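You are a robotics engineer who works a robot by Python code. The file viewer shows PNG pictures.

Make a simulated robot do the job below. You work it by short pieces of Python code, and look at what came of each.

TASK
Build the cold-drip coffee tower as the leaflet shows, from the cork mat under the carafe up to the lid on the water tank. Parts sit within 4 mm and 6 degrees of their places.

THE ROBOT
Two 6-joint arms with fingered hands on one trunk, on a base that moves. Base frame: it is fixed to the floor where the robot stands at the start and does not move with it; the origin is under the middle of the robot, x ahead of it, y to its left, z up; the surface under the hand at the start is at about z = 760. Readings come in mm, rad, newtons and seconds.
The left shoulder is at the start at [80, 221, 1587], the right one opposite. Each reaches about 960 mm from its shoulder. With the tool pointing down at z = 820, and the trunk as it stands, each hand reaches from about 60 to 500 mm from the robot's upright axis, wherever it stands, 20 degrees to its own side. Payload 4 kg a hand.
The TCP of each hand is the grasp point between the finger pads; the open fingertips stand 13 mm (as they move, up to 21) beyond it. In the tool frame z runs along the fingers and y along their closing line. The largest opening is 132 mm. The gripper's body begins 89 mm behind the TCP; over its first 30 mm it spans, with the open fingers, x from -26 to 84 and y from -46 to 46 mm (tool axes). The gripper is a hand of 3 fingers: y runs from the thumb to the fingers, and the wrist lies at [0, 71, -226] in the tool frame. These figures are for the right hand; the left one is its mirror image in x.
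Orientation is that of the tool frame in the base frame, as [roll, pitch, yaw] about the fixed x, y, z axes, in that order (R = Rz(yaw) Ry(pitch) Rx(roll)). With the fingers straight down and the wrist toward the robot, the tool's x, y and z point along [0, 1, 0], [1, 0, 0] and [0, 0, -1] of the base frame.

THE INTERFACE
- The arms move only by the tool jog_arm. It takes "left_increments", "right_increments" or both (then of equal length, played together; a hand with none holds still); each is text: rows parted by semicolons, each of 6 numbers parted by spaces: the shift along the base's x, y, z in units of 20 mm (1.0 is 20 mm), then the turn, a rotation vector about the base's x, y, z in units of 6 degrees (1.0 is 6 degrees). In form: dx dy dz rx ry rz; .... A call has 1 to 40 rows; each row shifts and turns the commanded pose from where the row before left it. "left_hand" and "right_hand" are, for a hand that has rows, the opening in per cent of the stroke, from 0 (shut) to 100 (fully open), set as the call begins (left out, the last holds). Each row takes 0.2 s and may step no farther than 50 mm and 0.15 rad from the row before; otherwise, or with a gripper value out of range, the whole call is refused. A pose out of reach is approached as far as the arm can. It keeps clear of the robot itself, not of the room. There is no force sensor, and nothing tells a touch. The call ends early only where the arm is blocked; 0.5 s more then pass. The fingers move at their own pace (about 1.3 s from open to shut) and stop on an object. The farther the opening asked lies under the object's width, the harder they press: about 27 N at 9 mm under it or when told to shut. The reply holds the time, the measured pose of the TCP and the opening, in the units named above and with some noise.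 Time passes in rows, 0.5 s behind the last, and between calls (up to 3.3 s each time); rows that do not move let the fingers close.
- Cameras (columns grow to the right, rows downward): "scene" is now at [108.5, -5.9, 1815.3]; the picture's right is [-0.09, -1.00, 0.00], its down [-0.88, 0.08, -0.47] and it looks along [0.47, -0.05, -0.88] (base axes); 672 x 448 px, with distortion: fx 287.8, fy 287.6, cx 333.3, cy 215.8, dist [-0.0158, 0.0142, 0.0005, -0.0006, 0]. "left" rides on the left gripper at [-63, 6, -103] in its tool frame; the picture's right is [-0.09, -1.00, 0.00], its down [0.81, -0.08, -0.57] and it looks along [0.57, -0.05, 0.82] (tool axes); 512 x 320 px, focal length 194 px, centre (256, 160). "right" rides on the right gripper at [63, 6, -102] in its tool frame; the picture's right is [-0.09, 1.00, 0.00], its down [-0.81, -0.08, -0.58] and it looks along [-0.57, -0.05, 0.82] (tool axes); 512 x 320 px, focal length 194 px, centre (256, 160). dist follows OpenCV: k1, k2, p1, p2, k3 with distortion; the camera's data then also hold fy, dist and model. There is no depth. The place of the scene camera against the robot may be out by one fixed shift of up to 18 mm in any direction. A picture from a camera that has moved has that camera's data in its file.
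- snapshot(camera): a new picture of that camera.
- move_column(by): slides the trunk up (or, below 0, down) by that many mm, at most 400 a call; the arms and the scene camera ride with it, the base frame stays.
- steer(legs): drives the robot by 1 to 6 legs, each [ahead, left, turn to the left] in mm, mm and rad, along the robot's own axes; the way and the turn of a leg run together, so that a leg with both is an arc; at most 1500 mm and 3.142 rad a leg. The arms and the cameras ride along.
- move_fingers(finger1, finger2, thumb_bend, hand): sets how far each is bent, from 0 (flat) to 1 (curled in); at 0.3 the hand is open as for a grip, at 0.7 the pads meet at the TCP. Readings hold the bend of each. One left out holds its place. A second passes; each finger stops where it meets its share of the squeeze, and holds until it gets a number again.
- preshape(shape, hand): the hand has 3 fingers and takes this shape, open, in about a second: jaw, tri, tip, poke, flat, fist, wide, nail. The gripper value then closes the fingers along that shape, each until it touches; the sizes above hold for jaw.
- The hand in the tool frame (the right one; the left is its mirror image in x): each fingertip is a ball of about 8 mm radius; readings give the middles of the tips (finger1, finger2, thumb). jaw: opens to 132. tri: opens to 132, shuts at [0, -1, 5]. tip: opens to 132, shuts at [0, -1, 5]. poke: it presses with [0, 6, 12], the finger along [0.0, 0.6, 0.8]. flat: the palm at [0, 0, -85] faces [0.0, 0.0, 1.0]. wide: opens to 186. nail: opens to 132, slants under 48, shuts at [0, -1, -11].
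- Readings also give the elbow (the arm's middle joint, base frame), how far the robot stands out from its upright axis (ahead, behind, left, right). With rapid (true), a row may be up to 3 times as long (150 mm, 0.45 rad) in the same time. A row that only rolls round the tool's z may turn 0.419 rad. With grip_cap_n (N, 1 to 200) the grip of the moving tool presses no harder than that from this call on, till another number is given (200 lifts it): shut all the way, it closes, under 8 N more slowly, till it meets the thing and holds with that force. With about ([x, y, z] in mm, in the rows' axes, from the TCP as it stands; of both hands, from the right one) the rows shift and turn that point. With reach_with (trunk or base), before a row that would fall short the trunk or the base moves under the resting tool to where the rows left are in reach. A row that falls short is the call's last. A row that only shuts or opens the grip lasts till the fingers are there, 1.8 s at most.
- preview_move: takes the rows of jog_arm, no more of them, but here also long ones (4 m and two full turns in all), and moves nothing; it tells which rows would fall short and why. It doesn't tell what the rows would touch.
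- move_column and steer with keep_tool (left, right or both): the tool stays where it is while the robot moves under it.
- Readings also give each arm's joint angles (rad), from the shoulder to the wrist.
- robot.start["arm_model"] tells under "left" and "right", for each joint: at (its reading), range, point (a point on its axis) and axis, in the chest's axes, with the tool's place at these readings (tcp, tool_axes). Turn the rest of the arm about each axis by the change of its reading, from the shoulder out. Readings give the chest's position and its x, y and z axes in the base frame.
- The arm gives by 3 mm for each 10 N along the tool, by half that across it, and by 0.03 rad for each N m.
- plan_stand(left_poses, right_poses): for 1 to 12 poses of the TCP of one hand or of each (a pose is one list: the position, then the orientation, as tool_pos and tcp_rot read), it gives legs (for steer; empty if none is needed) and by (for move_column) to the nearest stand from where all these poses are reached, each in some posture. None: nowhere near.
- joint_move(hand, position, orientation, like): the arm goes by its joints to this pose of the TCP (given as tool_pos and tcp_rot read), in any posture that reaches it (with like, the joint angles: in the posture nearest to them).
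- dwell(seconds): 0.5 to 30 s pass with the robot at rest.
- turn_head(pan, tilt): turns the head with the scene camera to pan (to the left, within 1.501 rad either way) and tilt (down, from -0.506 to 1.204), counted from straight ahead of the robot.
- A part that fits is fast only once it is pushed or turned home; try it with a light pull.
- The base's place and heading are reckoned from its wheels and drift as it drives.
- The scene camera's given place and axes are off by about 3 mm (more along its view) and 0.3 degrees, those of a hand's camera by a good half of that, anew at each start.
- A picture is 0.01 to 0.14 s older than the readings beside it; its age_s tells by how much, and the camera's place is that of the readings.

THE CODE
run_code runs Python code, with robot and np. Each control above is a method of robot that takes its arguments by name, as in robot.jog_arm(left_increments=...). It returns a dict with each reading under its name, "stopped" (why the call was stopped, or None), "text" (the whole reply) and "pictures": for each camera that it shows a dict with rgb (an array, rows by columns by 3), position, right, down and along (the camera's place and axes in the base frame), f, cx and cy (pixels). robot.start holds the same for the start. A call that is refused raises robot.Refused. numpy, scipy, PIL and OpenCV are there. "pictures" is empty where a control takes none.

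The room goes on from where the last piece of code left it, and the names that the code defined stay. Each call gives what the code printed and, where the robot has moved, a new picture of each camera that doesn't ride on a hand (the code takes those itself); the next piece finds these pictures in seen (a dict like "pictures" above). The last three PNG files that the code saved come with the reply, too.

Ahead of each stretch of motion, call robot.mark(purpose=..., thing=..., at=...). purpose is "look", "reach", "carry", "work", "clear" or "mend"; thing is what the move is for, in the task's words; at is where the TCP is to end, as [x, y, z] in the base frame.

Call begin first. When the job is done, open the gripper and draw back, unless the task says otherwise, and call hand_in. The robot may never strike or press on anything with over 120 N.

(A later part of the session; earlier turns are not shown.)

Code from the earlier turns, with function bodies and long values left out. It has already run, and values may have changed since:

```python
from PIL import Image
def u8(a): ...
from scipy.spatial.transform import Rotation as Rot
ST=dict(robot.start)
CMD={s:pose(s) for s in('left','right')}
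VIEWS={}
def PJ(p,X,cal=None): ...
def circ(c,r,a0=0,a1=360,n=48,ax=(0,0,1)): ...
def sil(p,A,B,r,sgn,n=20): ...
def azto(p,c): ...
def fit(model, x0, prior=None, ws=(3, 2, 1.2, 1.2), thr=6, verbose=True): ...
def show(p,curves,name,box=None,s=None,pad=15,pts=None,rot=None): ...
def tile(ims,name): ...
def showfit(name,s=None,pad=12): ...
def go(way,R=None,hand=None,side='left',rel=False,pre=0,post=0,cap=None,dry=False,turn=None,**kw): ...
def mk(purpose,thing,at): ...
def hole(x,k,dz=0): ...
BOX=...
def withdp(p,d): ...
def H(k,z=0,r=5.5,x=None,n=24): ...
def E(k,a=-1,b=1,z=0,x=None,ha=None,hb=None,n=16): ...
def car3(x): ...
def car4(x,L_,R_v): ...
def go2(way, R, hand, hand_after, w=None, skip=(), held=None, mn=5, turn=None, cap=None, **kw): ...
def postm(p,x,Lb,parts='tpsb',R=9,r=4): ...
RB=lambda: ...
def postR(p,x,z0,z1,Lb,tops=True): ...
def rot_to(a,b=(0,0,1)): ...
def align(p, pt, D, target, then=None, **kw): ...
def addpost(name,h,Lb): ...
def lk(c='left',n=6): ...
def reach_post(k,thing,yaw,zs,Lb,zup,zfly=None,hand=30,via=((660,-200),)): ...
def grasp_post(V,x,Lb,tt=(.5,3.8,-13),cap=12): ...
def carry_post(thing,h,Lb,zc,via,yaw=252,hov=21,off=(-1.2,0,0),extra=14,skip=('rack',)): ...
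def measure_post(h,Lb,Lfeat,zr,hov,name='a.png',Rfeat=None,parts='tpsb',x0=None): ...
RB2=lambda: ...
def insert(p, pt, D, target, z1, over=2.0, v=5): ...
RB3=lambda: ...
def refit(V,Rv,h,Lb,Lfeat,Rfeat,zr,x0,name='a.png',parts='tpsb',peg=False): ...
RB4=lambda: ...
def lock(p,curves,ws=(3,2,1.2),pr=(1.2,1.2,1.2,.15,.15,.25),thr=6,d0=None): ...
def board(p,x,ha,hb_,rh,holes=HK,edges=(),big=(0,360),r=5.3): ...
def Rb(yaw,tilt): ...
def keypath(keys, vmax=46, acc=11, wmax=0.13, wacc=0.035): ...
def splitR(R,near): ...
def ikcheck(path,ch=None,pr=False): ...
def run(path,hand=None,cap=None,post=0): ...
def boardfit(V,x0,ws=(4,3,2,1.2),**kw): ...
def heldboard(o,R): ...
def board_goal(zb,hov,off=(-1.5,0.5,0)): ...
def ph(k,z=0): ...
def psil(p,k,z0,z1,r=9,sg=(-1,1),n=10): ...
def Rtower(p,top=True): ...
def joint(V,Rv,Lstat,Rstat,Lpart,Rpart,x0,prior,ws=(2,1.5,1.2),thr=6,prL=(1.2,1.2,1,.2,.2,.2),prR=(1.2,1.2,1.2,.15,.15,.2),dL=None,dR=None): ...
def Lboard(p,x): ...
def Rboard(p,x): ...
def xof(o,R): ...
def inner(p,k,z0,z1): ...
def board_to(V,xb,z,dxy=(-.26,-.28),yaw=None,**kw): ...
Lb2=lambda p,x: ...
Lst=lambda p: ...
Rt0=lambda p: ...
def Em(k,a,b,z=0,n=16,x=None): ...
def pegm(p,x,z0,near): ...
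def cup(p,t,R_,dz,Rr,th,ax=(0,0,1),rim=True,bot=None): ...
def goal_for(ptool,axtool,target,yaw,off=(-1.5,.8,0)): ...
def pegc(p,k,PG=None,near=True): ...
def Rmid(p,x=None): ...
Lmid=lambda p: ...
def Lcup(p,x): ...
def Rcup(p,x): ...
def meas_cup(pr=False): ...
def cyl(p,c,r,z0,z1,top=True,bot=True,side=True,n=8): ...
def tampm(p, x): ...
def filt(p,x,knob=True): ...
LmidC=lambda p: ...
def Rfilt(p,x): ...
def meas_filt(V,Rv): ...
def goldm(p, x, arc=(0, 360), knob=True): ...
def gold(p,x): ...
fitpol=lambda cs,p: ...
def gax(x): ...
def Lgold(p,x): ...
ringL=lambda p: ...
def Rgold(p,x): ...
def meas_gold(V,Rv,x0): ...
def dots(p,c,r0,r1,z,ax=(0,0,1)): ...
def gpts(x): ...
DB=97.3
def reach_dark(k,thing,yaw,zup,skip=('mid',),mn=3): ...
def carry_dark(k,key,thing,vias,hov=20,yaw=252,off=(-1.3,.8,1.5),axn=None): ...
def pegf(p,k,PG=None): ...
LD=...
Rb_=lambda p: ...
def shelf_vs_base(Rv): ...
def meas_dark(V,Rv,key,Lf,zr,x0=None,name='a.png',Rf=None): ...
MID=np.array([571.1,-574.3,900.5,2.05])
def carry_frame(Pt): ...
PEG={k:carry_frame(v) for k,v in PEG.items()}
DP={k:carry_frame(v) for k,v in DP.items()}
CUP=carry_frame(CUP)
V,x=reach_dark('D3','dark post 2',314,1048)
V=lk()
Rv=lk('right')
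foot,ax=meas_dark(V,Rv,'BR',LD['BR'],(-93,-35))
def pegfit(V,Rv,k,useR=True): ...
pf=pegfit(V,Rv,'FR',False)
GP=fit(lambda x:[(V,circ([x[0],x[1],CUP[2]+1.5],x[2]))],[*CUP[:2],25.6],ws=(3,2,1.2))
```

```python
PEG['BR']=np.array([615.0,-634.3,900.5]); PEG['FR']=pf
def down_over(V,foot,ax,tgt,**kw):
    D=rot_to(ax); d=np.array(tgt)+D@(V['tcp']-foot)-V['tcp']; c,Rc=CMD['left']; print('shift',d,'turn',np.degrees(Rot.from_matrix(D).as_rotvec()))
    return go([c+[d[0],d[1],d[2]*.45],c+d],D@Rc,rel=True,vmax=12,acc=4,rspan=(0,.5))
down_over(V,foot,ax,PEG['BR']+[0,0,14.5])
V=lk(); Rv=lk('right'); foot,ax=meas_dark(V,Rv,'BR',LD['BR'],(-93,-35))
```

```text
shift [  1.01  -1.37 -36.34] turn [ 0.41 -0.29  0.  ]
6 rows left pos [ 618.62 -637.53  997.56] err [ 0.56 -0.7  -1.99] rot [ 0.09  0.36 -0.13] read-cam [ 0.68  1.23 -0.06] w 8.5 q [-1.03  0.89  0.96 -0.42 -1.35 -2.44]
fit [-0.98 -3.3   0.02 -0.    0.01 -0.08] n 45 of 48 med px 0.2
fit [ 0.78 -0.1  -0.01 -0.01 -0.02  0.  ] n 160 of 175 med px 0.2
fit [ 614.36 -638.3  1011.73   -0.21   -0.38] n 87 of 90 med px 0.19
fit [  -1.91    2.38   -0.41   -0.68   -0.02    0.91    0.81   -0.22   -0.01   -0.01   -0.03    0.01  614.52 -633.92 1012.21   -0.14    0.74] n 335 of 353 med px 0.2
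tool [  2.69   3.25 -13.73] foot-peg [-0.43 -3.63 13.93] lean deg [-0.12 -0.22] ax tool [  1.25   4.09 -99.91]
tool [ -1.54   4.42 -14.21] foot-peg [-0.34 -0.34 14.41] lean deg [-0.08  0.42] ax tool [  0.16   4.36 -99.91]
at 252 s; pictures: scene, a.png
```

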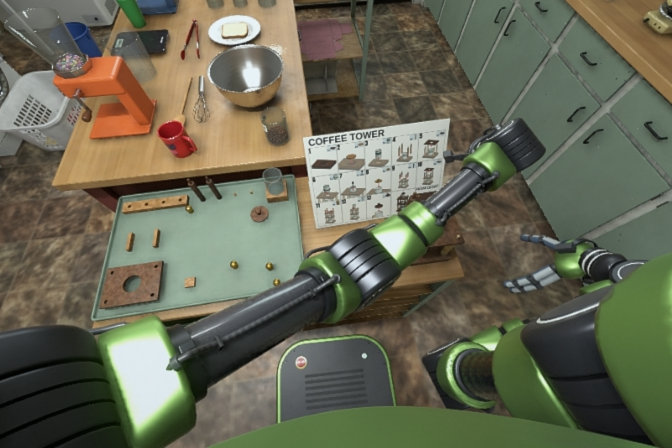

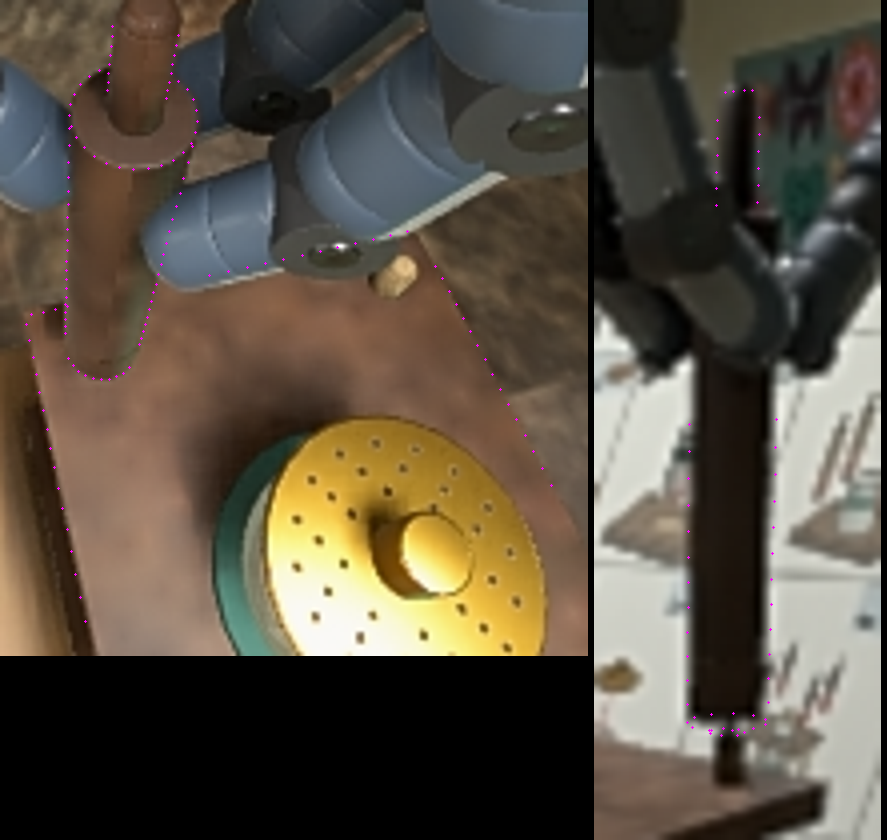

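```python
import inspect
V=lk(); Rv=lk('right')
Image.fromarray(u8(V['rgb'])[::-1,::-1]).resize((1536,960),Image.BICUBIC).save('a.png')
Image.fromarray(u8(Rv['rgb'])[::-1,::-1]).resize((1536,960),Image.BICUBIC).save('b.png')
```

```text
at 252 s; pictures: a.png, b.png
```

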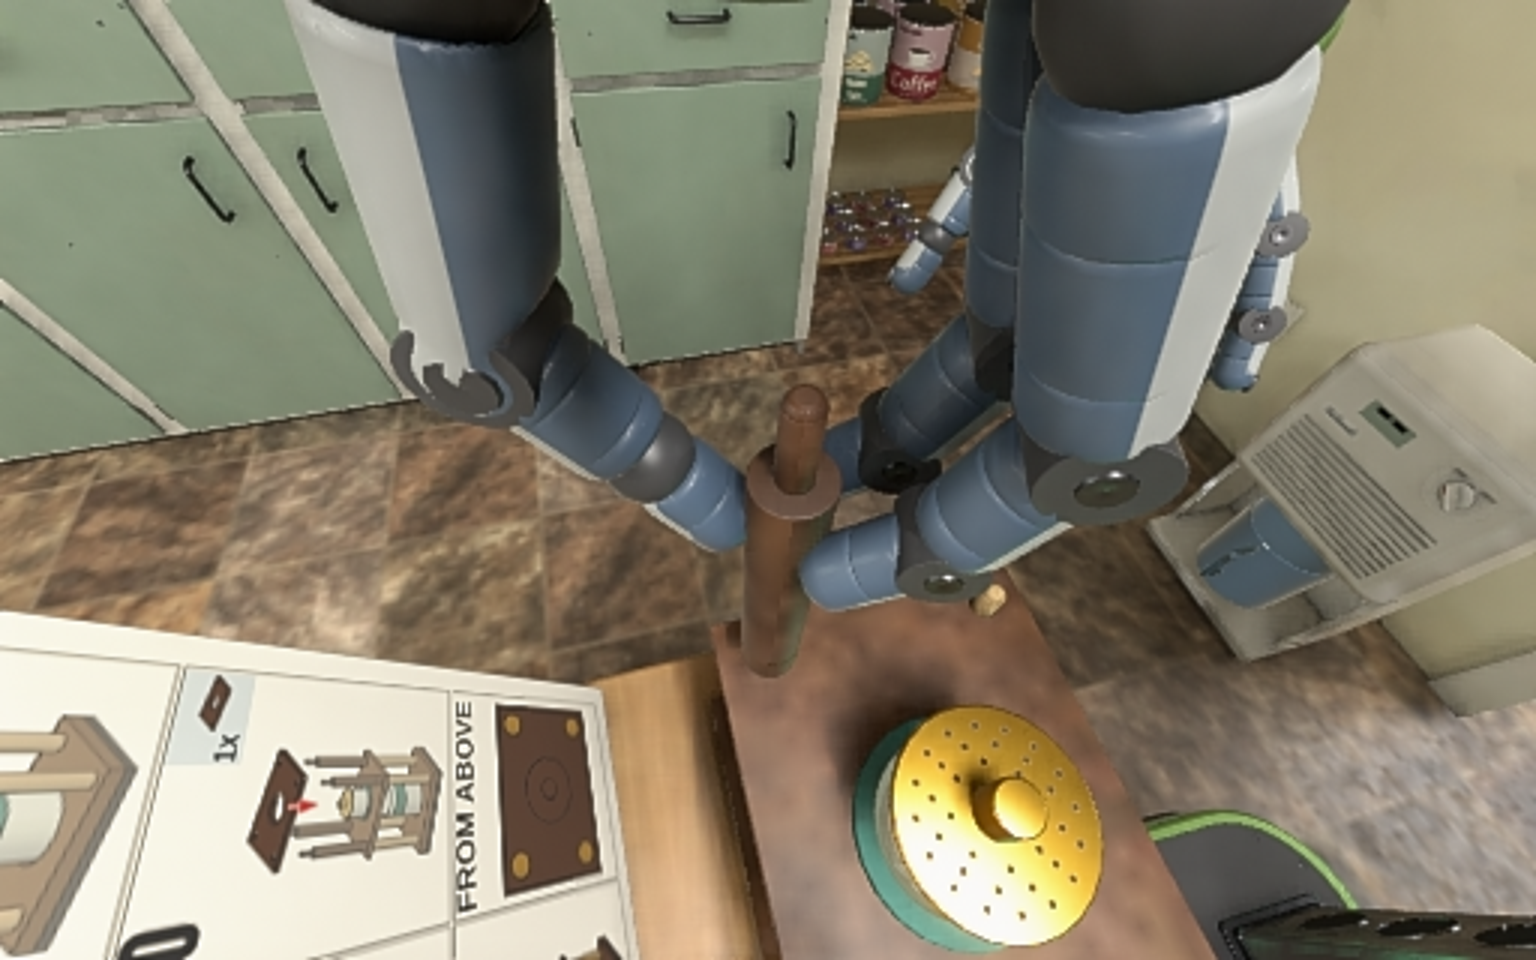

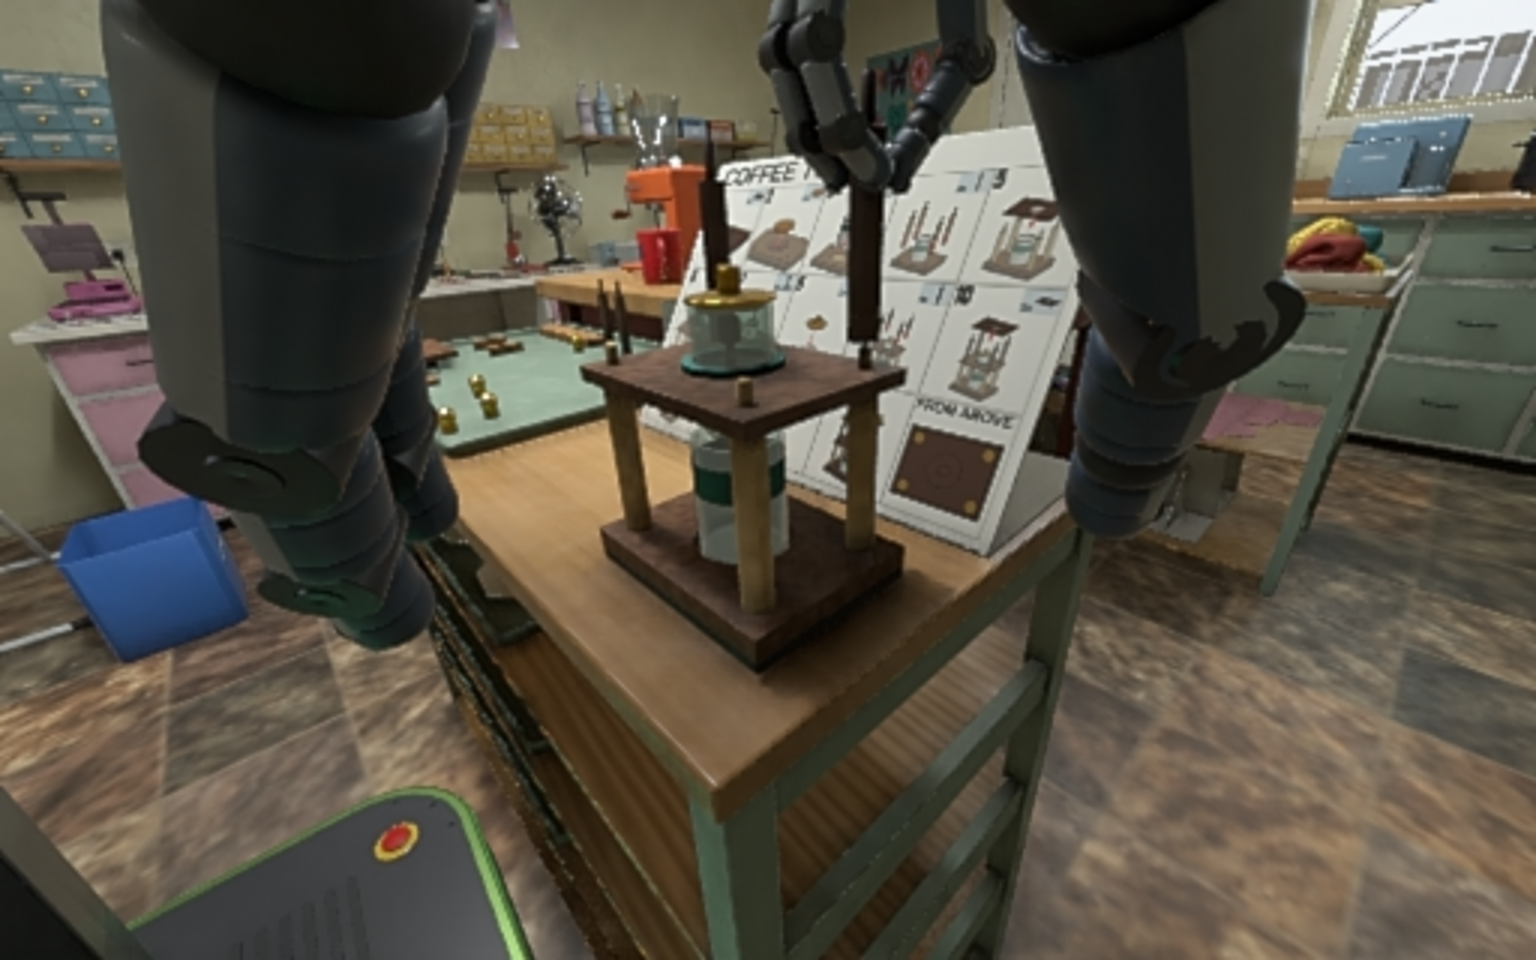

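```python
PLC=np.array([571.64,-574.23,CUP[2]+1.5])
LD['BR']=lambda p:[Em('B',-.97,-.05),Em('F',-.85,.2),Em('R',.83,.97,n=4),Em('R',.25,.5,n=5),circ(PLC,25.4,n=30)]+pegc(p,'FR')
V=lk(); Rv=lk('right')
foot,ax=meas_dark(V,Rv,'BR',LD['BR'],(-DB+3,-35))
print(V['dp'],Rv['dp'])
```

```text
fit [-0.69  1.2   0.08  0.02  0.12 -0.08] n 90 of 99 med px 0.11
fit [ 0.76 -0.13 -0.01 -0.01 -0.02  0.  ] n 159 of 175 med px 0.2
fit [ 614.49 -633.75 1011.87   -0.04   -0.37] n 87 of 90 med px 0.19
fit [  -0.67    1.21    0.1     0.01    0.13   -0.09    0.75   -0.18   -0.02   -0.02   -0.03    0.01  614.51 -633.73 1011.94   -0.08   -0.32] n 388 of 404 med px 0.2
tool [ -1.45   4.43 -14.  ] foot-peg [-0.47  0.91 14.07] lean deg [-0.02 -0.21] ax tool [  0.12   4.52 -99.9 ]
tool [ -1.48   4.43 -14.07] foot-peg [-0.42  0.88 14.14] lean deg [-0.04 -0.18] ax tool [  0.08   4.58 -99.9 ]
[-0.67  1.21  0.1   0.01  0.13 -0.09] [ 0.75 -0.18 -0.02 -0.02 -0.03  0.01]
at 252 s; pictures: a.png
```

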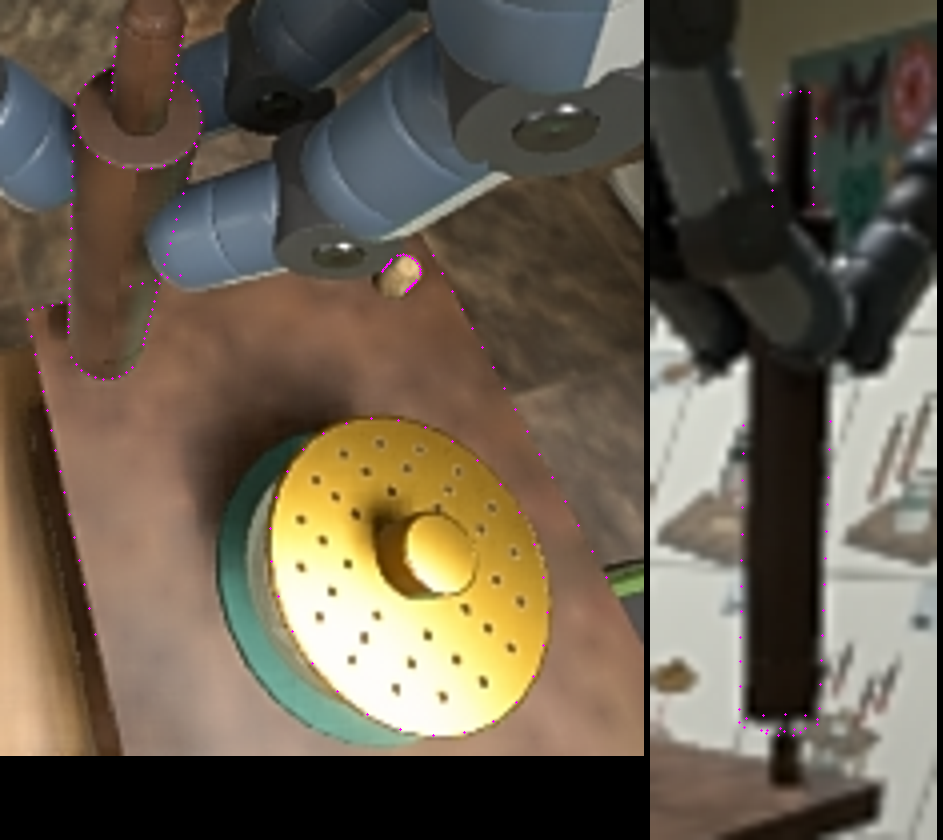

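```python
c=CMD['left'][0]; dx,dy=.45,-.6
go([c+[dx,dy,-1.2],c+[dx,dy,-16.2]],rel=True,vmax=4,acc=2,blend=.5)
V=lk(); Rv=lk('right')
foot,ax=meas_dark(V,Rv,'BR',LD['BR'],(-DB+12,-35))
```

```text
6 rows left pos [ 620.11 -638.54  984.31] err [ 1.59 -1.11  0.96] rot [ 0.03  0.32 -0.12] read-cam [0.09 1.04 0.49] w 8.2 q [-1.03  0.89  0.92 -0.43 -1.31 -2.43]
fit [ 0.11  0.78 -0.02  0.36  0.14  0.  ] n 91 of 99 med px 0.21
fit [ 1.08 -0.14 -0.01 -0.02 -0.01  0.04] n 159 of 175 med px 0.2
fit [ 617.15 -632.27  998.79    3.59    4.98] n 68 of 90 med px 0.24
fit [   0.16    0.83   -0.21    0.37    0.18    0.04    1.14   -0.5     0.1    -0.02   -0.02    0.07  617.23 -631.92  998.75    3.75    5.17] n 359 of 404 med px 0.22
tool [ -3.79   4.89 -14.77] foot-peg [-1.34 -2.82  0.99] lean deg [2.06 2.86] ax tool [ -6.58   2.92 -99.93]
tool [ -4.14   4.92 -14.72] foot-peg [-1.42 -2.66  0.95] lean deg [2.15 2.96] ax tool [ -6.81   2.83 -99.93]
at 254 s; pictures: scene, a.png
```

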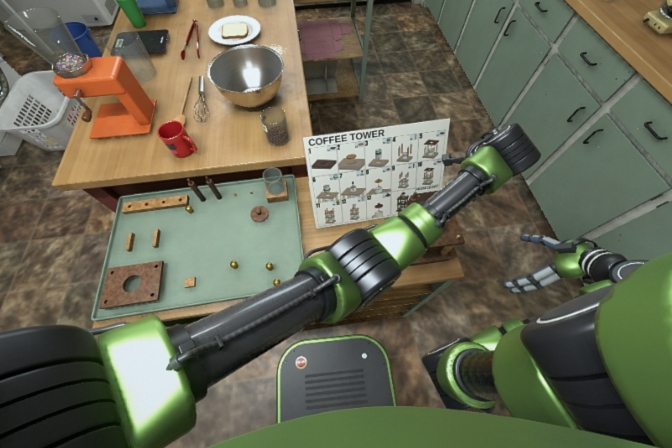

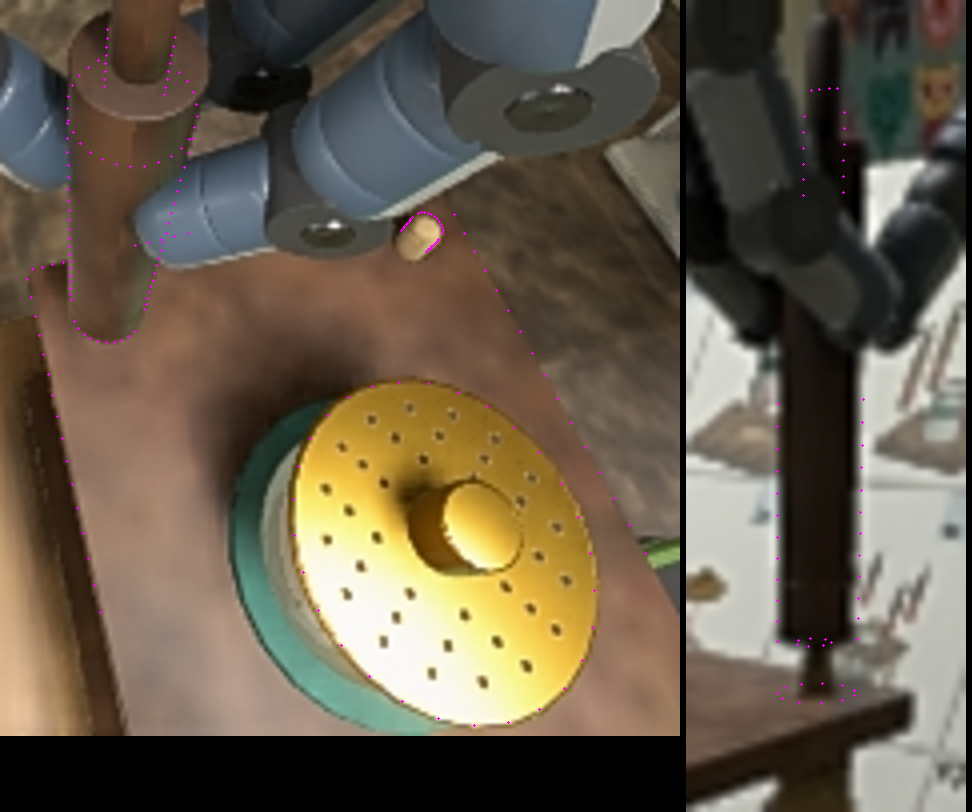

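```python
V=lk(n=10); Rv=lk('right',n=10)
foot,ax=meas_dark(V,Rv,'BR',LD['BR'],(-DB+3,-48),x0=[615.5,-635,1009.5,0,0])
print(V['dp'],Rv['dp'],PEG['BR'],hole(MID,'BR'))
u=PJ(Rv,np.array([PEG['BR']+[0,0,10]]))[0]
im=Image.fromarray(u8(Rv['rgb'])).crop((int(u[0])-20,int(u[1])-15,int(u[0])+20,int(u[1])+15)).resize((1000,750),Image.BICUBIC).rotate(180)
im=np.array(im).astype(float); Image.fromarray(np.clip(255*(im/255)**.55,0,255).astype('uint8')).save('b.png')
```

```text
fit [-0.09  1.64  0.14  0.02  0.07 -0.06] n 90 of 99 med px 0.21
fit [ 1.01 -0.15  0.02 -0.01 -0.01  0.03] n 159 of 175 med px 0.2
fit [ 617.01 -632.11 1009.48    2.04    2.43] n 87 of 90 med px 0.14
fit [  -0.17    1.62    0.06    0.02    0.04   -0.08    1.09   -0.4     0.07   -0.01   -0.01    0.06  616.96 -632.04 1009.49    2.03    2.52] n 385 of 404 med px 0.2
tool [ -3.71   5.2  -24.91] foot-peg [ 0.03 -0.17 11.68] lean deg [1.17 1.39] ax tool [ -3.17   3.19 -99.95]
tool [ -3.75   5.27 -24.91] foot-peg [-0.02 -0.19 11.69] lean deg [1.16 1.44] ax tool [ -3.25   3.23 -99.95]
[-0.17  1.62  0.06  0.02  0.04 -0.08] [ 1.09 -0.4   0.07 -0.01 -0.01  0.06] [ 615.  -634.3  900.5] [ 615.29 -634.76  900.5 ]
at 254 s; pictures: a.png, b.png
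```

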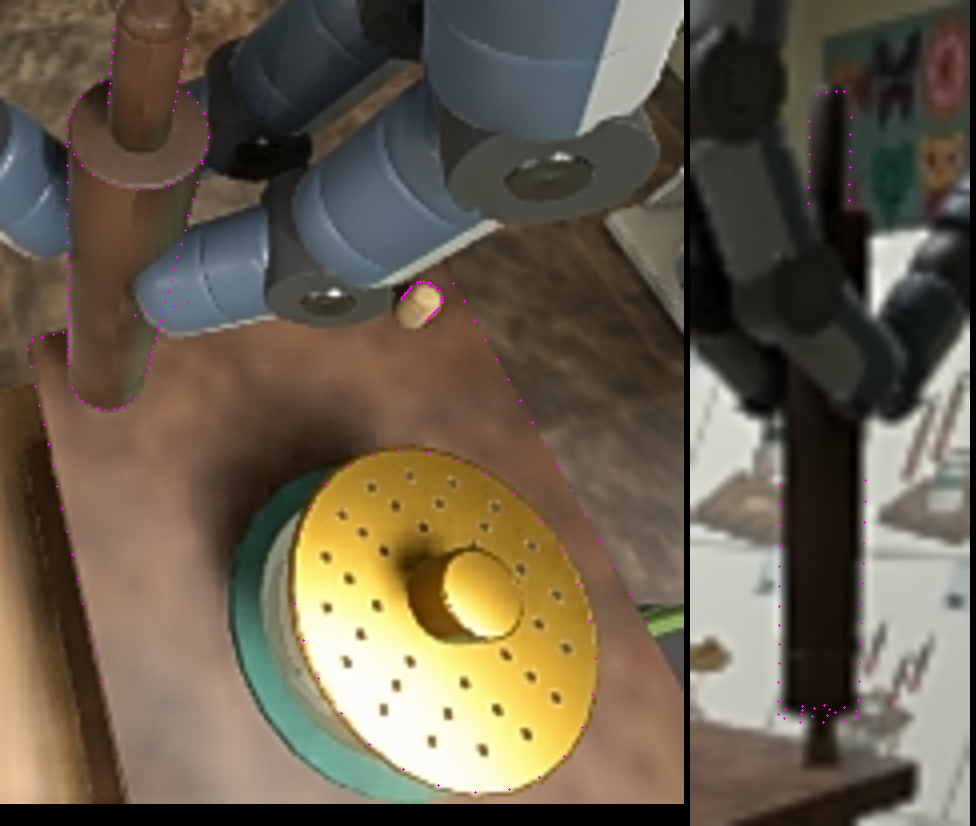

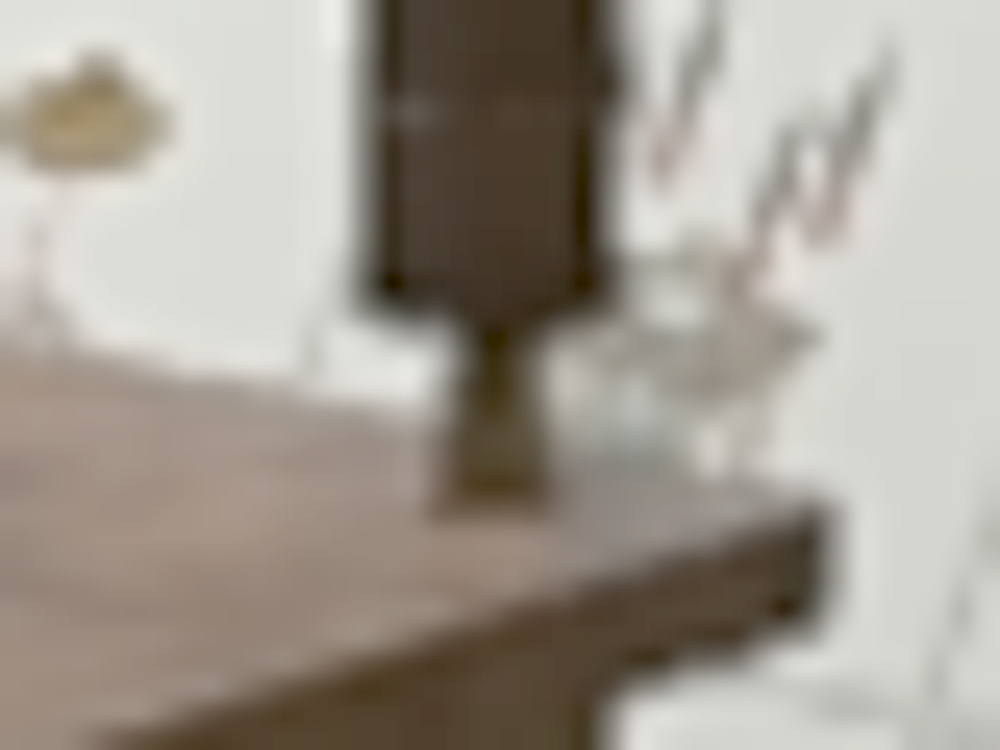

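```python
ks=list(VIEWS)[-22:]
for k in ks: p=VIEWS[k]; print(k,p['cam'],np.round(p['tcp'],1),np.round(p['position'],1),np.round(p.get('dp',np.zeros(6)),2))
```

```text
L95 left [ 610.1 -511.1 1005.4] [ 629.8 -451.5 1106.8] [-0.79  1.28  1.02 -0.12 -0.01  0.19]
R96 right [ 610.6 -512.1 1004.2] [ 378.2 -843.9  982.1] [ 0.82 -0.57 -1.62  0.1  -0.25  0.09]
L97 left [ 612.4 -513.3  997. ] [ 631.  -453.  1100.3] [-0.07 -0.67 -0.05  0.02  0.   -0.27]
R98 right [ 612.7 -512.8  997.1] [ 378.3 -844.   982.2] [ 0.84 -0.24 -1.32 -0.02 -0.25  0.12]
L99 left [ 612.9 -514.4  983.3] [ 631.6 -453.  1086.6] [-0.5  -2.85  0.62  0.77  0.05 -0.18]
R100 right [ 613.6 -513.   983.5] [ 378.1 -843.9  982.1] [ 0.83 -0.82 -1.46  0.01 -0.37  0.23]
L101 left [ 612.8 -511.4  981.3] [ 631.4 -452.3 1084.4] [-0.24  0.86 -0.    0.01 -0.01 -0.28]
R102 right [ 613.3 -512.3  981.3] [ 378.3 -844.   982.1] [ 0.19 -0.25 -1.17  0.   -0.31  0.05]
L103 left [816.4  14.2 882.6] [769.2  56.2 985.4] [0. 0. 0. 0. 0. 0.]
L104 left [817.9  12.9 850.4] [770.5  54.9 953.1] [0. 0. 0. 0. 0. 0.]
L105 left [ 617.2 -635.7 1034.2] [ 637.1 -577.1 1135.6] [-0.76  2.    1.18 -0.01  0.04 -0.26]
R106 right [ 618.3 -637.7 1033. ] [ 378.3 -844.   982.1] [ 0.57 -0.21  0.07 -0.02 -0.04 -0.  ]
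L107 left [ 617.7 -636.6  997.9] [ 636.7 -577.9 1100.9] [-1.91  2.38 -0.41 -0.68 -0.02  0.91]
R108 right [ 618.6 -637.5  997.6] [ 378.2 -844.   982.1] [ 0.81 -0.22 -0.01 -0.01 -0.03  0.01]
L109 left [ 618.6 -637.5  997.6] [ 636.7 -577.9 1100.9] [0. 0. 0. 0. 0. 0.]
R110 right [ 618.6 -637.5  997.6] [ 378.2 -844.   982.1] [0. 0. 0. 0. 0. 0.]
L111 left [ 617.6 -636.3  997.7] [ 636.7 -577.9 1100.9] [-0.67  1.21  0.1   0.01  0.13 -0.09]
R112 right [ 618.6 -637.5  997.6] [ 378.2 -844.   982.1] [ 0.75 -0.18 -0.02 -0.02 -0.03  0.01]
L113 left [ 620.  -637.1  983.8] [ 638.1 -578.8 1087.6] [ 0.16  0.83 -0.21  0.37  0.18  0.04]
R114 right [ 620.1 -638.5  984.3] [ 377.9 -843.7  982.4] [ 1.14 -0.5   0.1  -0.02 -0.02  0.07]
L115 left [ 619.8 -636.9  984.4] [ 638.1 -578.8 1087.6] [-0.17  1.62  0.06  0.02  0.04 -0.08]
R116 right [ 620.1 -638.5  984.3] [ 377.9 -843.7  982.4] [ 1.09 -0.4   0.07 -0.01 -0.01  0.06]
at 254 s; pictures: none, as the robot has not moved
```

```python
p=VIEWS['L105']; 
Lf=lambda p:[Em('B',-.97,-.05),Em('F',-.85,.2),Em('R',.3,.97,n=10),circ(PLC,25.4,n=30)]+pegc(p,'FR')
lock(p,Lf(p),ws=(3,2,1.2),pr=(.8,.8,.5,.07,.1,.1),thr=5)
pg=pegfit(p,VIEWS['R106'],'BR',useR=False)
u=PJ(p,np.array([PEG['BR']+[0,0,6]]))[0].astype(int)
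a=show(p,Lf(p)+pegc(p,'BR')+[circ(hole(MID,'BR'),5.3,n=20)],None,box=(u[0]-22,u[1]-22,u[0]+22,u[1]+22),s=14)
b=show(p,[np.zeros((2,3))],None,box=(u[0]-22,u[1]-22,u[0]+22,u[1]+22),s=14)
tile([a,b],'a.png')
ims=[]
for k in ['L111','L115']:
    p=VIEWS[k]; u=PJ(p,np.array([PEG['BR']+[0,0,14]]))[0].astype(int)
    ims.append(show(p,pegc(p,'BR')+[circ(PEG['BR']+[0,0,12 if k=='L115' else 14],9,n=30)],None,box=(u[0]-22,u[1]-22,u[0]+22,u[1]+22),s=14))
tile(ims,'b.png')
ims=[]
for k in ['R106','R112','R116']:
    p=VIEWS[k]; u=PJ(p,np.array([PEG['BR']+[0,0,10]]))[0].astype(int)
    im=show(p,[np.zeros((2,3))],None,box=(u[0]-12,u[1]-14,u[0]+12,u[1]+14),s=20).astype(float); ims.append(np.clip(255*(im/255)**.6,0,255).astype('uint8'))
tile(ims,'c.png')
```

```text
fit [-0.7   1.93  0.97  0.01  0.09 -0.22] n 95 of 100 med px 0.1
fit [ 614.7  -633.92   11.96] n 36 of 36 med px 0.19
BR vs PEG [-0.3   0.38] vs hole [-0.59  0.84]
at 254 s; pictures: a.png, b.png, c.png
```

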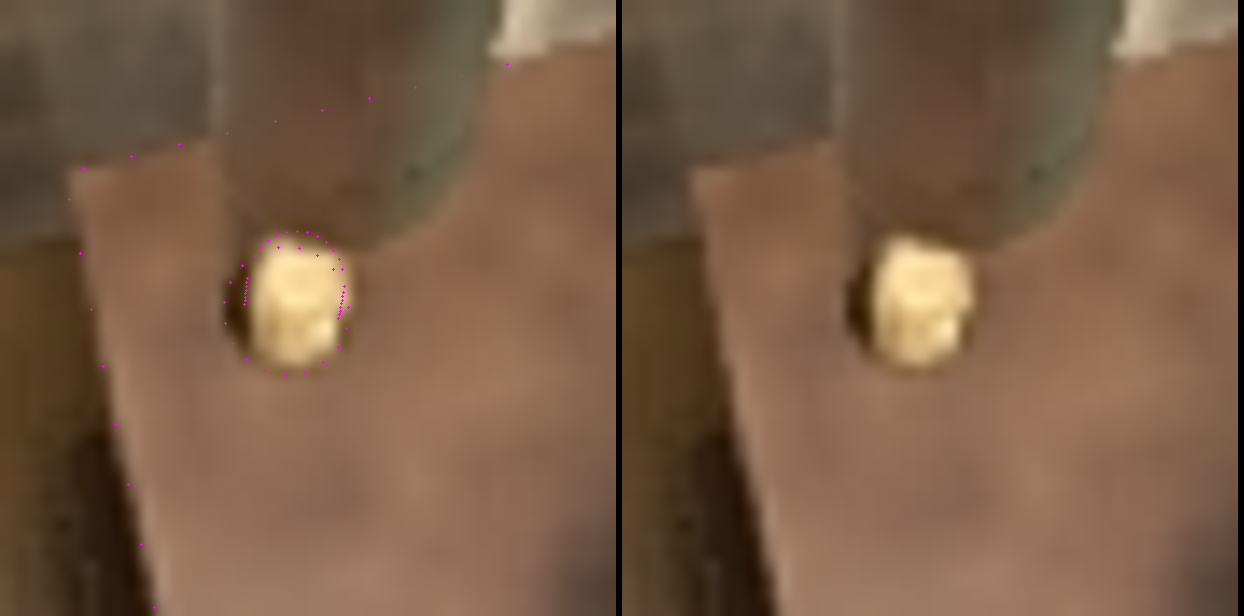

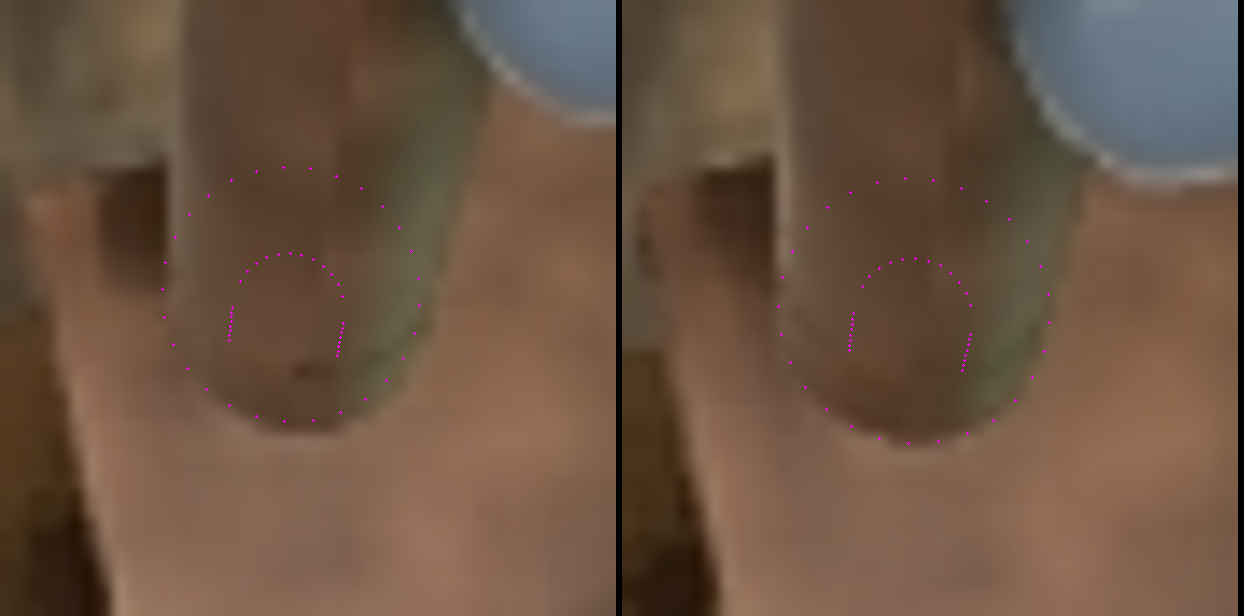

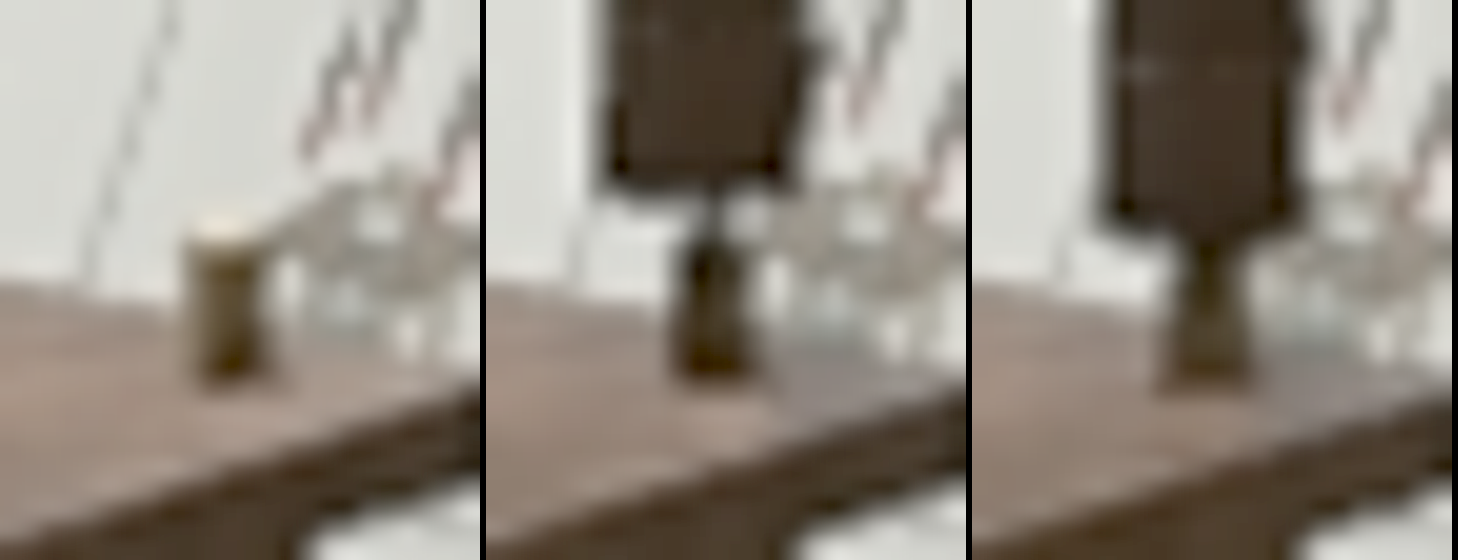

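```python
def zoom(p,X,curves,w=14,h=14,s=20,g=.6):
    u=PJ(p,np.array([X]))[0].round().astype(int)
    im=show(p,curves or [np.zeros((2,3))],None,box=(u[0]-w,u[1]-h,u[0]+w,u[1]+h),s=s).astype(float); return np.clip(255*(im/255)**g,0,255).astype('uint8')
B=PEG['BR']
ims=[]
for k,z in [('R106',None),('R112',14.14),('R116',11.69)]:
    p=VIEWS[k]; cs=Rmid(p)[:6]+[circ(B,4,n=16),circ(B+[0,0,12],3,n=10)]+([circ(B+[0,0,z],9,n=24)] if z else [])
    ims.append(zoom(p,B+[0,0,8],cs,w=14,h=16,s=18))
tile(ims,'a.png')
p=VIEWS['R116']; t=DP['BL']; print(t)
a=zoom(p,t,[circ(t,9,n=16),circ(t+[0,0,22],4,n=8)],w=14,h=24,s=12)
ims=[a]
for k in ['L95','L97','L99','L101']:
    ims.append(zoom(VIEWS[k],PEG['BL']+[0,0,10],[circ(PEG['BL'],9,n=20)],w=18,h=30,s=9,g=.9))
tile(ims,'b.png')
```

```text
[ 610.68 -510.03  998.37]
at 254 s; pictures: a.png, b.png
```

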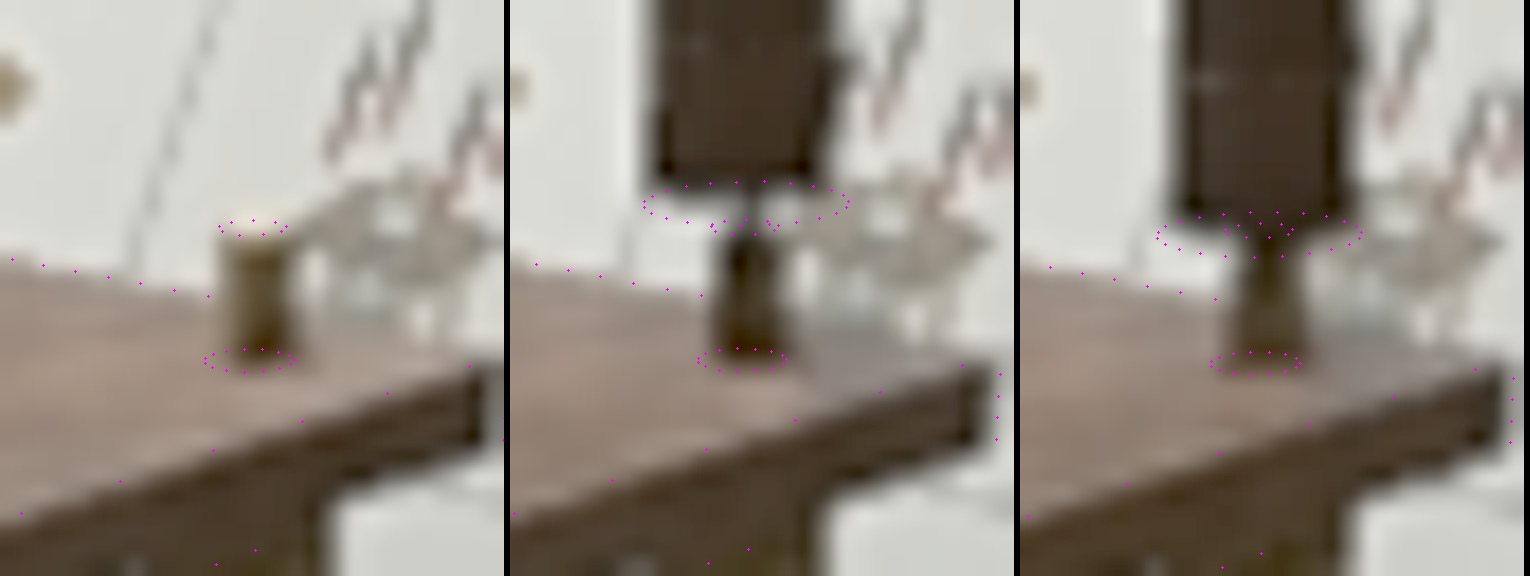

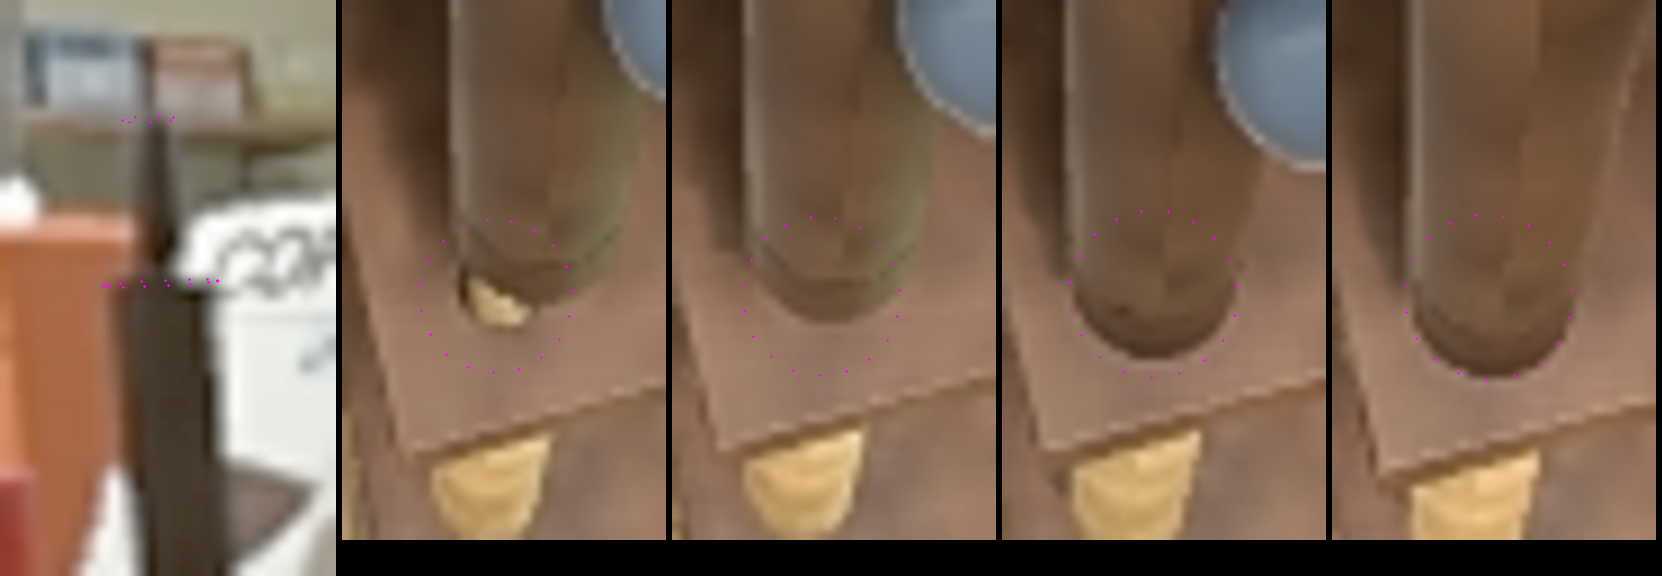

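```python
np.set_printoptions(linewidth=220)
for k in ['R106','R112','R116']:
    p=VIEWS[k]; u=PJ(p,np.array([B,B+[0,0,6],B+[0,0,12],B+[0,0,20]])); print(k,u.round(2).tolist())
    u0,v0=u[1].round().astype(int)
    g=p['rgb'][v0-5:v0+11,u0-9:u0+10].astype(float).mean(2)
    print('cols',u0-9,'..',u0+9,'rows',v0-5,'..'); print(g.round().astype(int))
```

```text
R106 [[223.63, 196.44], [223.54, 200.09], [223.44, 203.81], [223.31, 208.86]]
cols 215 .. 233 rows 195 ..
[[ 83  98 110 111 113 113 113 113 111 108 104 103 102 100 100 101 100 103 104]
 [121 116 113 111 110  91  78  73  59  61  87  98  99 100 103 104 106 108 109]
 [116 112 112 110 107  89  53  27  16  34  73 101 105 104 106 107 108 109 108]
 [123 104 106 106 105 101  59  22  19  41  78 102 102 100  99  96  96 100 102]
 [132 102 107 106 107 114  70  30  29  46  78 101  97  96  97 100 103 106 106]
 [122 123 141 127 115 144 101  43  33  49  85 134 121 112 115 110 105 105 101]
 [ 95 107 137 120 131 178 106  41  34  49  97 186 195 183 180 150 130 132 116]
 [102  99  99  93 118 171  91  33  31  48  93 184 195 193 190 157 185 197 196]
 [107  98  90 101  97 101  72  69  84  92 106 178 191 191 188 159 192 196 195]
 [165 159 112 102 101  98 128 167 195 197 171 190 191 190 176 170 191 192 191]
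 [145 147 110 101 120 154 190 194 194 195 190 191 190 188 154 182 192 190 191]
 [111 125 108 128 177 192 192 189 188 189 190 190 192 188 159 190 193 191 191]
 [137 185 188 191 169 190 190 187 188 189 190 192 191 175 172 191 192 191 191]
 [188 192 195 184 121 181 190 188 188 189 190 192 189 154 183 192 191 190 191]
 [189 158 172 131 127 190 191 188 188 189 190 193 188 161 190 193 191 192 191]
 [178 125 172 108 168 193 189 188 188 189 191 191 174 173 191 191 191 191 191]]
R112 [[223.59, 196.47], [223.5, 200.13], [223.41, 203.85], [223.28, 208.9]]
cols 215 .. 233 rows 195 ..
[[ 70  84  89  88  88  90 105 107 105 100  93  94  92  90  90  92  93  96  98]
 [ 95  93  89  88  86  71  68  56  54  54  72  91  91  90  92  94  97 100 103]
 [ 92  89  87  86  85  71  40  17  12  12  41  91  98  97  96  98 101 103 102]
 [110  87  85  84  85  83  49  19  14  12  35  91  96  94  91  91  93  97 100]
 [133 105 108 103 105 103  62  25  21  19  38  92  91  90  91  94  99 104 105]
 [122 126 143 127 119 149 101  39  22  18  54 130 118 113 111 106 102 104 100]
 [ 96 109 139 119 132 181 103  33  18  14  78 188 198 195 182 150 132 132 115]
 [103 101 100  93 120 174  90  24  14   6  76 186 195 195 192 157 188 200 198]
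 [108  99  91 102  99 106  76  43  16  22  94 185 195 193 189 161 194 198 197]
 [166 160 114 107 108 102 127 103  43  70 157 203 199 197 179 175 193 194 194]
 [145 149 114 110  98  99 134 101  45  81 105 111 117 160 155 193 196 193 193]
 [111 126 112 112  54  35  54  39  17  33  33  28  32  59  98 205 199 194 193]
 [141 188 186 142  52   5  10  12  14  14  14  14  14   8  89 211 201 194 194]
 [190 195 199 144  52  10  17  17  17  18  18  20  20  14  92 212 201 194 194]
 [190 158 183 113  35  10  17  17  17  18  19  21  22  13  92 213 202 194 195]
 [174 126 182  94  19  14  18  18  18  19  20  21  20  17  96 211 201 195 194]]
R116 [[223.38, 196.28], [223.29, 199.94], [223.19, 203.65], [223.06, 208.7]]
cols 214 .. 232 rows 195 ..
[[ 70  77  88  86  82  81  79  82  85  83  82  82  88  87  87  88  90  91  95]
 [ 98  92  91  86  83  79  64  47  46  44  44  51  83  88  89  92  94  96 100]
 [104  90  87  85  81  75  57  29  20  19  26  56  98  96  94  97  97  99 103]
 [161 111  87  84  80  80  70  34  26  24  27  59  97  94  92  93  91  92  97]
 [168 129 107 110 103 106  89  41  30  26  28  65  99  96  91  94  97 101 103]
 [122 118 123 139 125 121 117  52  26  18  36  98 138 132 114 110 108 103 104]
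 [ 90  96 106 136 120 135 142  62  22  14  36 119 199 198 193 183 160 137 131]
 [ 94 104 102 100 100 119 129  57  22  13  52 143 201 198 199 194 157 190 198]
 [ 99 111 100  95 107  87  70  29  12   8  37  99 114 140 182 195 166 193 196]
 [123 167 161 110  55  29  19  11  13  14  16  33  30  48  90 159 179 193 193]
 [119 141 147 107  37   7  12  14  15  16  15  15  12   6  56 152 193 194 192]
 [120 111 125 107  39  10  15  16  16  16  18  19  20  13  65 165 197 194 192]
 [151 149 192 182  74   9  17  18  17  17  18  20  21  15  78 186 199 193 192]
 [192 191 197 190  80   8  18  18  18  18  19  21  21  15  80 190 198 193 192]
 [194 188 153 173  74   9  18  19  18  19  20  21  23  16  80 191 198 193 192]
 [191 164 115 151  65  10  18  19  19  19  21  22  22  16  80 191 198 193 193]]
at 254 s; pictures: none, as the robot has not moved
```

```python
mk('mend','dark post 2',[617.5,-638,974])
c=CMD['left'][0]
go([c+[0,0,4.5],c+[0,-1.0,5.5]],rel=True,vmax=3,acc=2,blend=.4)
V=lk(n=10); Rv=lk('right',n=10)
foot,ax=meas_dark(V,Rv,'BR',LD['BR'],(-DB+3,-48))
def rows_(p,X,w=9,a=5,b=11):
    u=PJ(p,np.array([X,X+[0,0,6],X+[0,0,12],X+[0,0,20]])); print(u.round(2).tolist())
    u0,v0=u[1].round().astype(int); g=p['rgb'][v0-a:v0+b,u0-w:u0+w+1].astype(float).mean(2)
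    print('    ',np.arange(u0-w,u0+w+1))
    for i,r in enumerate(g): print(v0-a+i,'',r.round().astype(int))
rows_(Rv,B)
```

```text
4 rows left pos [ 620.38 -639.35  985.82] err [ 1.86 -0.91 -3.03] rot [ 0.16  0.44 -0.04] read-cam [-0.28  0.25 -0.22] w 8.1 q [-1.03  0.9   0.92 -0.43 -1.32 -2.43]
fit [-1.19  1.45 -0.24  0.03  0.06 -0.3 ] n 91 of 99 med px 0.17
fit [ 0.89  0.12 -0.2  -0.02 -0.02  0.02] n 161 of 175 med px 0.2
fit [ 615.65 -632.78 1010.71    1.14    2.39] n 86 of 90 med px 0.24
fit [  -1.02    1.31   -0.24    0.06    0.11   -0.32    0.96    0.26   -0.31   -0.04   -0.05    0.03  615.74 -632.9  1010.66    1.19    2.35] n 386 of 404 med px 0.21
tool [ -3.89   5.8  -24.9 ] foot-peg [-0.46 -0.81 12.91] lean deg [0.65 1.37] ax tool [ -3.02   4.44 -99.89]
tool [ -3.81   5.68 -24.85] foot-peg [-0.42 -0.88 12.86] lean deg [0.68 1.34] ax tool [ -2.99   4.38 -99.89]
[[223.48, 196.52], [223.38, 200.19], [223.28, 203.91], [223.15, 208.98]]
     [214 215 216 217 218 219 220 221 222 223 224 225 226 227 228 229 230 231 232]
195  [51 68 79 88 86 87 90 83 91 94 92 90 92 91 89 89 90 92 95]
196  [110 101  93  89  86  86  85  73  64  62  62  76  89  90  90  93  95  96 100]
197  [107 101  91  86  84  83  66  34  22  20  23  48  94  97  97  99  99 101 103]
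198  [130 110  91  85  83  88  89  36  18  16  19  44 101  98  95  95  94  95  98]
199  [173 134 104 105 102 102 100  42  27  24  21  45 101  94  91  95  98 102 105]
200  [135 123 124 141 130 115 120  52  24  19  22  73 139 119 109 112 107 104 102]
201  [ 92  96 107 136 122 131 163  72  13   8  31 113 202 196 183 181 139 127 116]
202  [ 95 103 102  99  96 120 167  75  13   7  31 114 205 200 194 193 159 189 199]
203  [101 109  99  93 105 106 105  44  16  10  33 117 205 198 199 193 161 193 198]
204  [114 167 163 118  85  74  53  20  10   9  12  55 112 121 179 187 174 193 194]
205  [116 144 152 111  45  23  17  12  14  16  14  14  29  34  91 163 188 193 193]
206  [123 114 132 106  37   7  13  15  16  17  17  16  16   9  69 174 197 195 193]
207  [155 143 193 167  66   9  16  18  17  17  18  20  21  14  83 196 200 194 193]
208  [193 194 199 149  55   9  18  18  18  18  19  21  22  15  88 205 200 193 193]
209  [197 195 160 112  40  10  17  18  19  18  20  21  22  15  91 210 200 194 194]
210  [195 183 118 110  44  11  18  18  19  20  20  21  22  15  92 212 201 194 194]
at 255 s; pictures: scene, a.png
```

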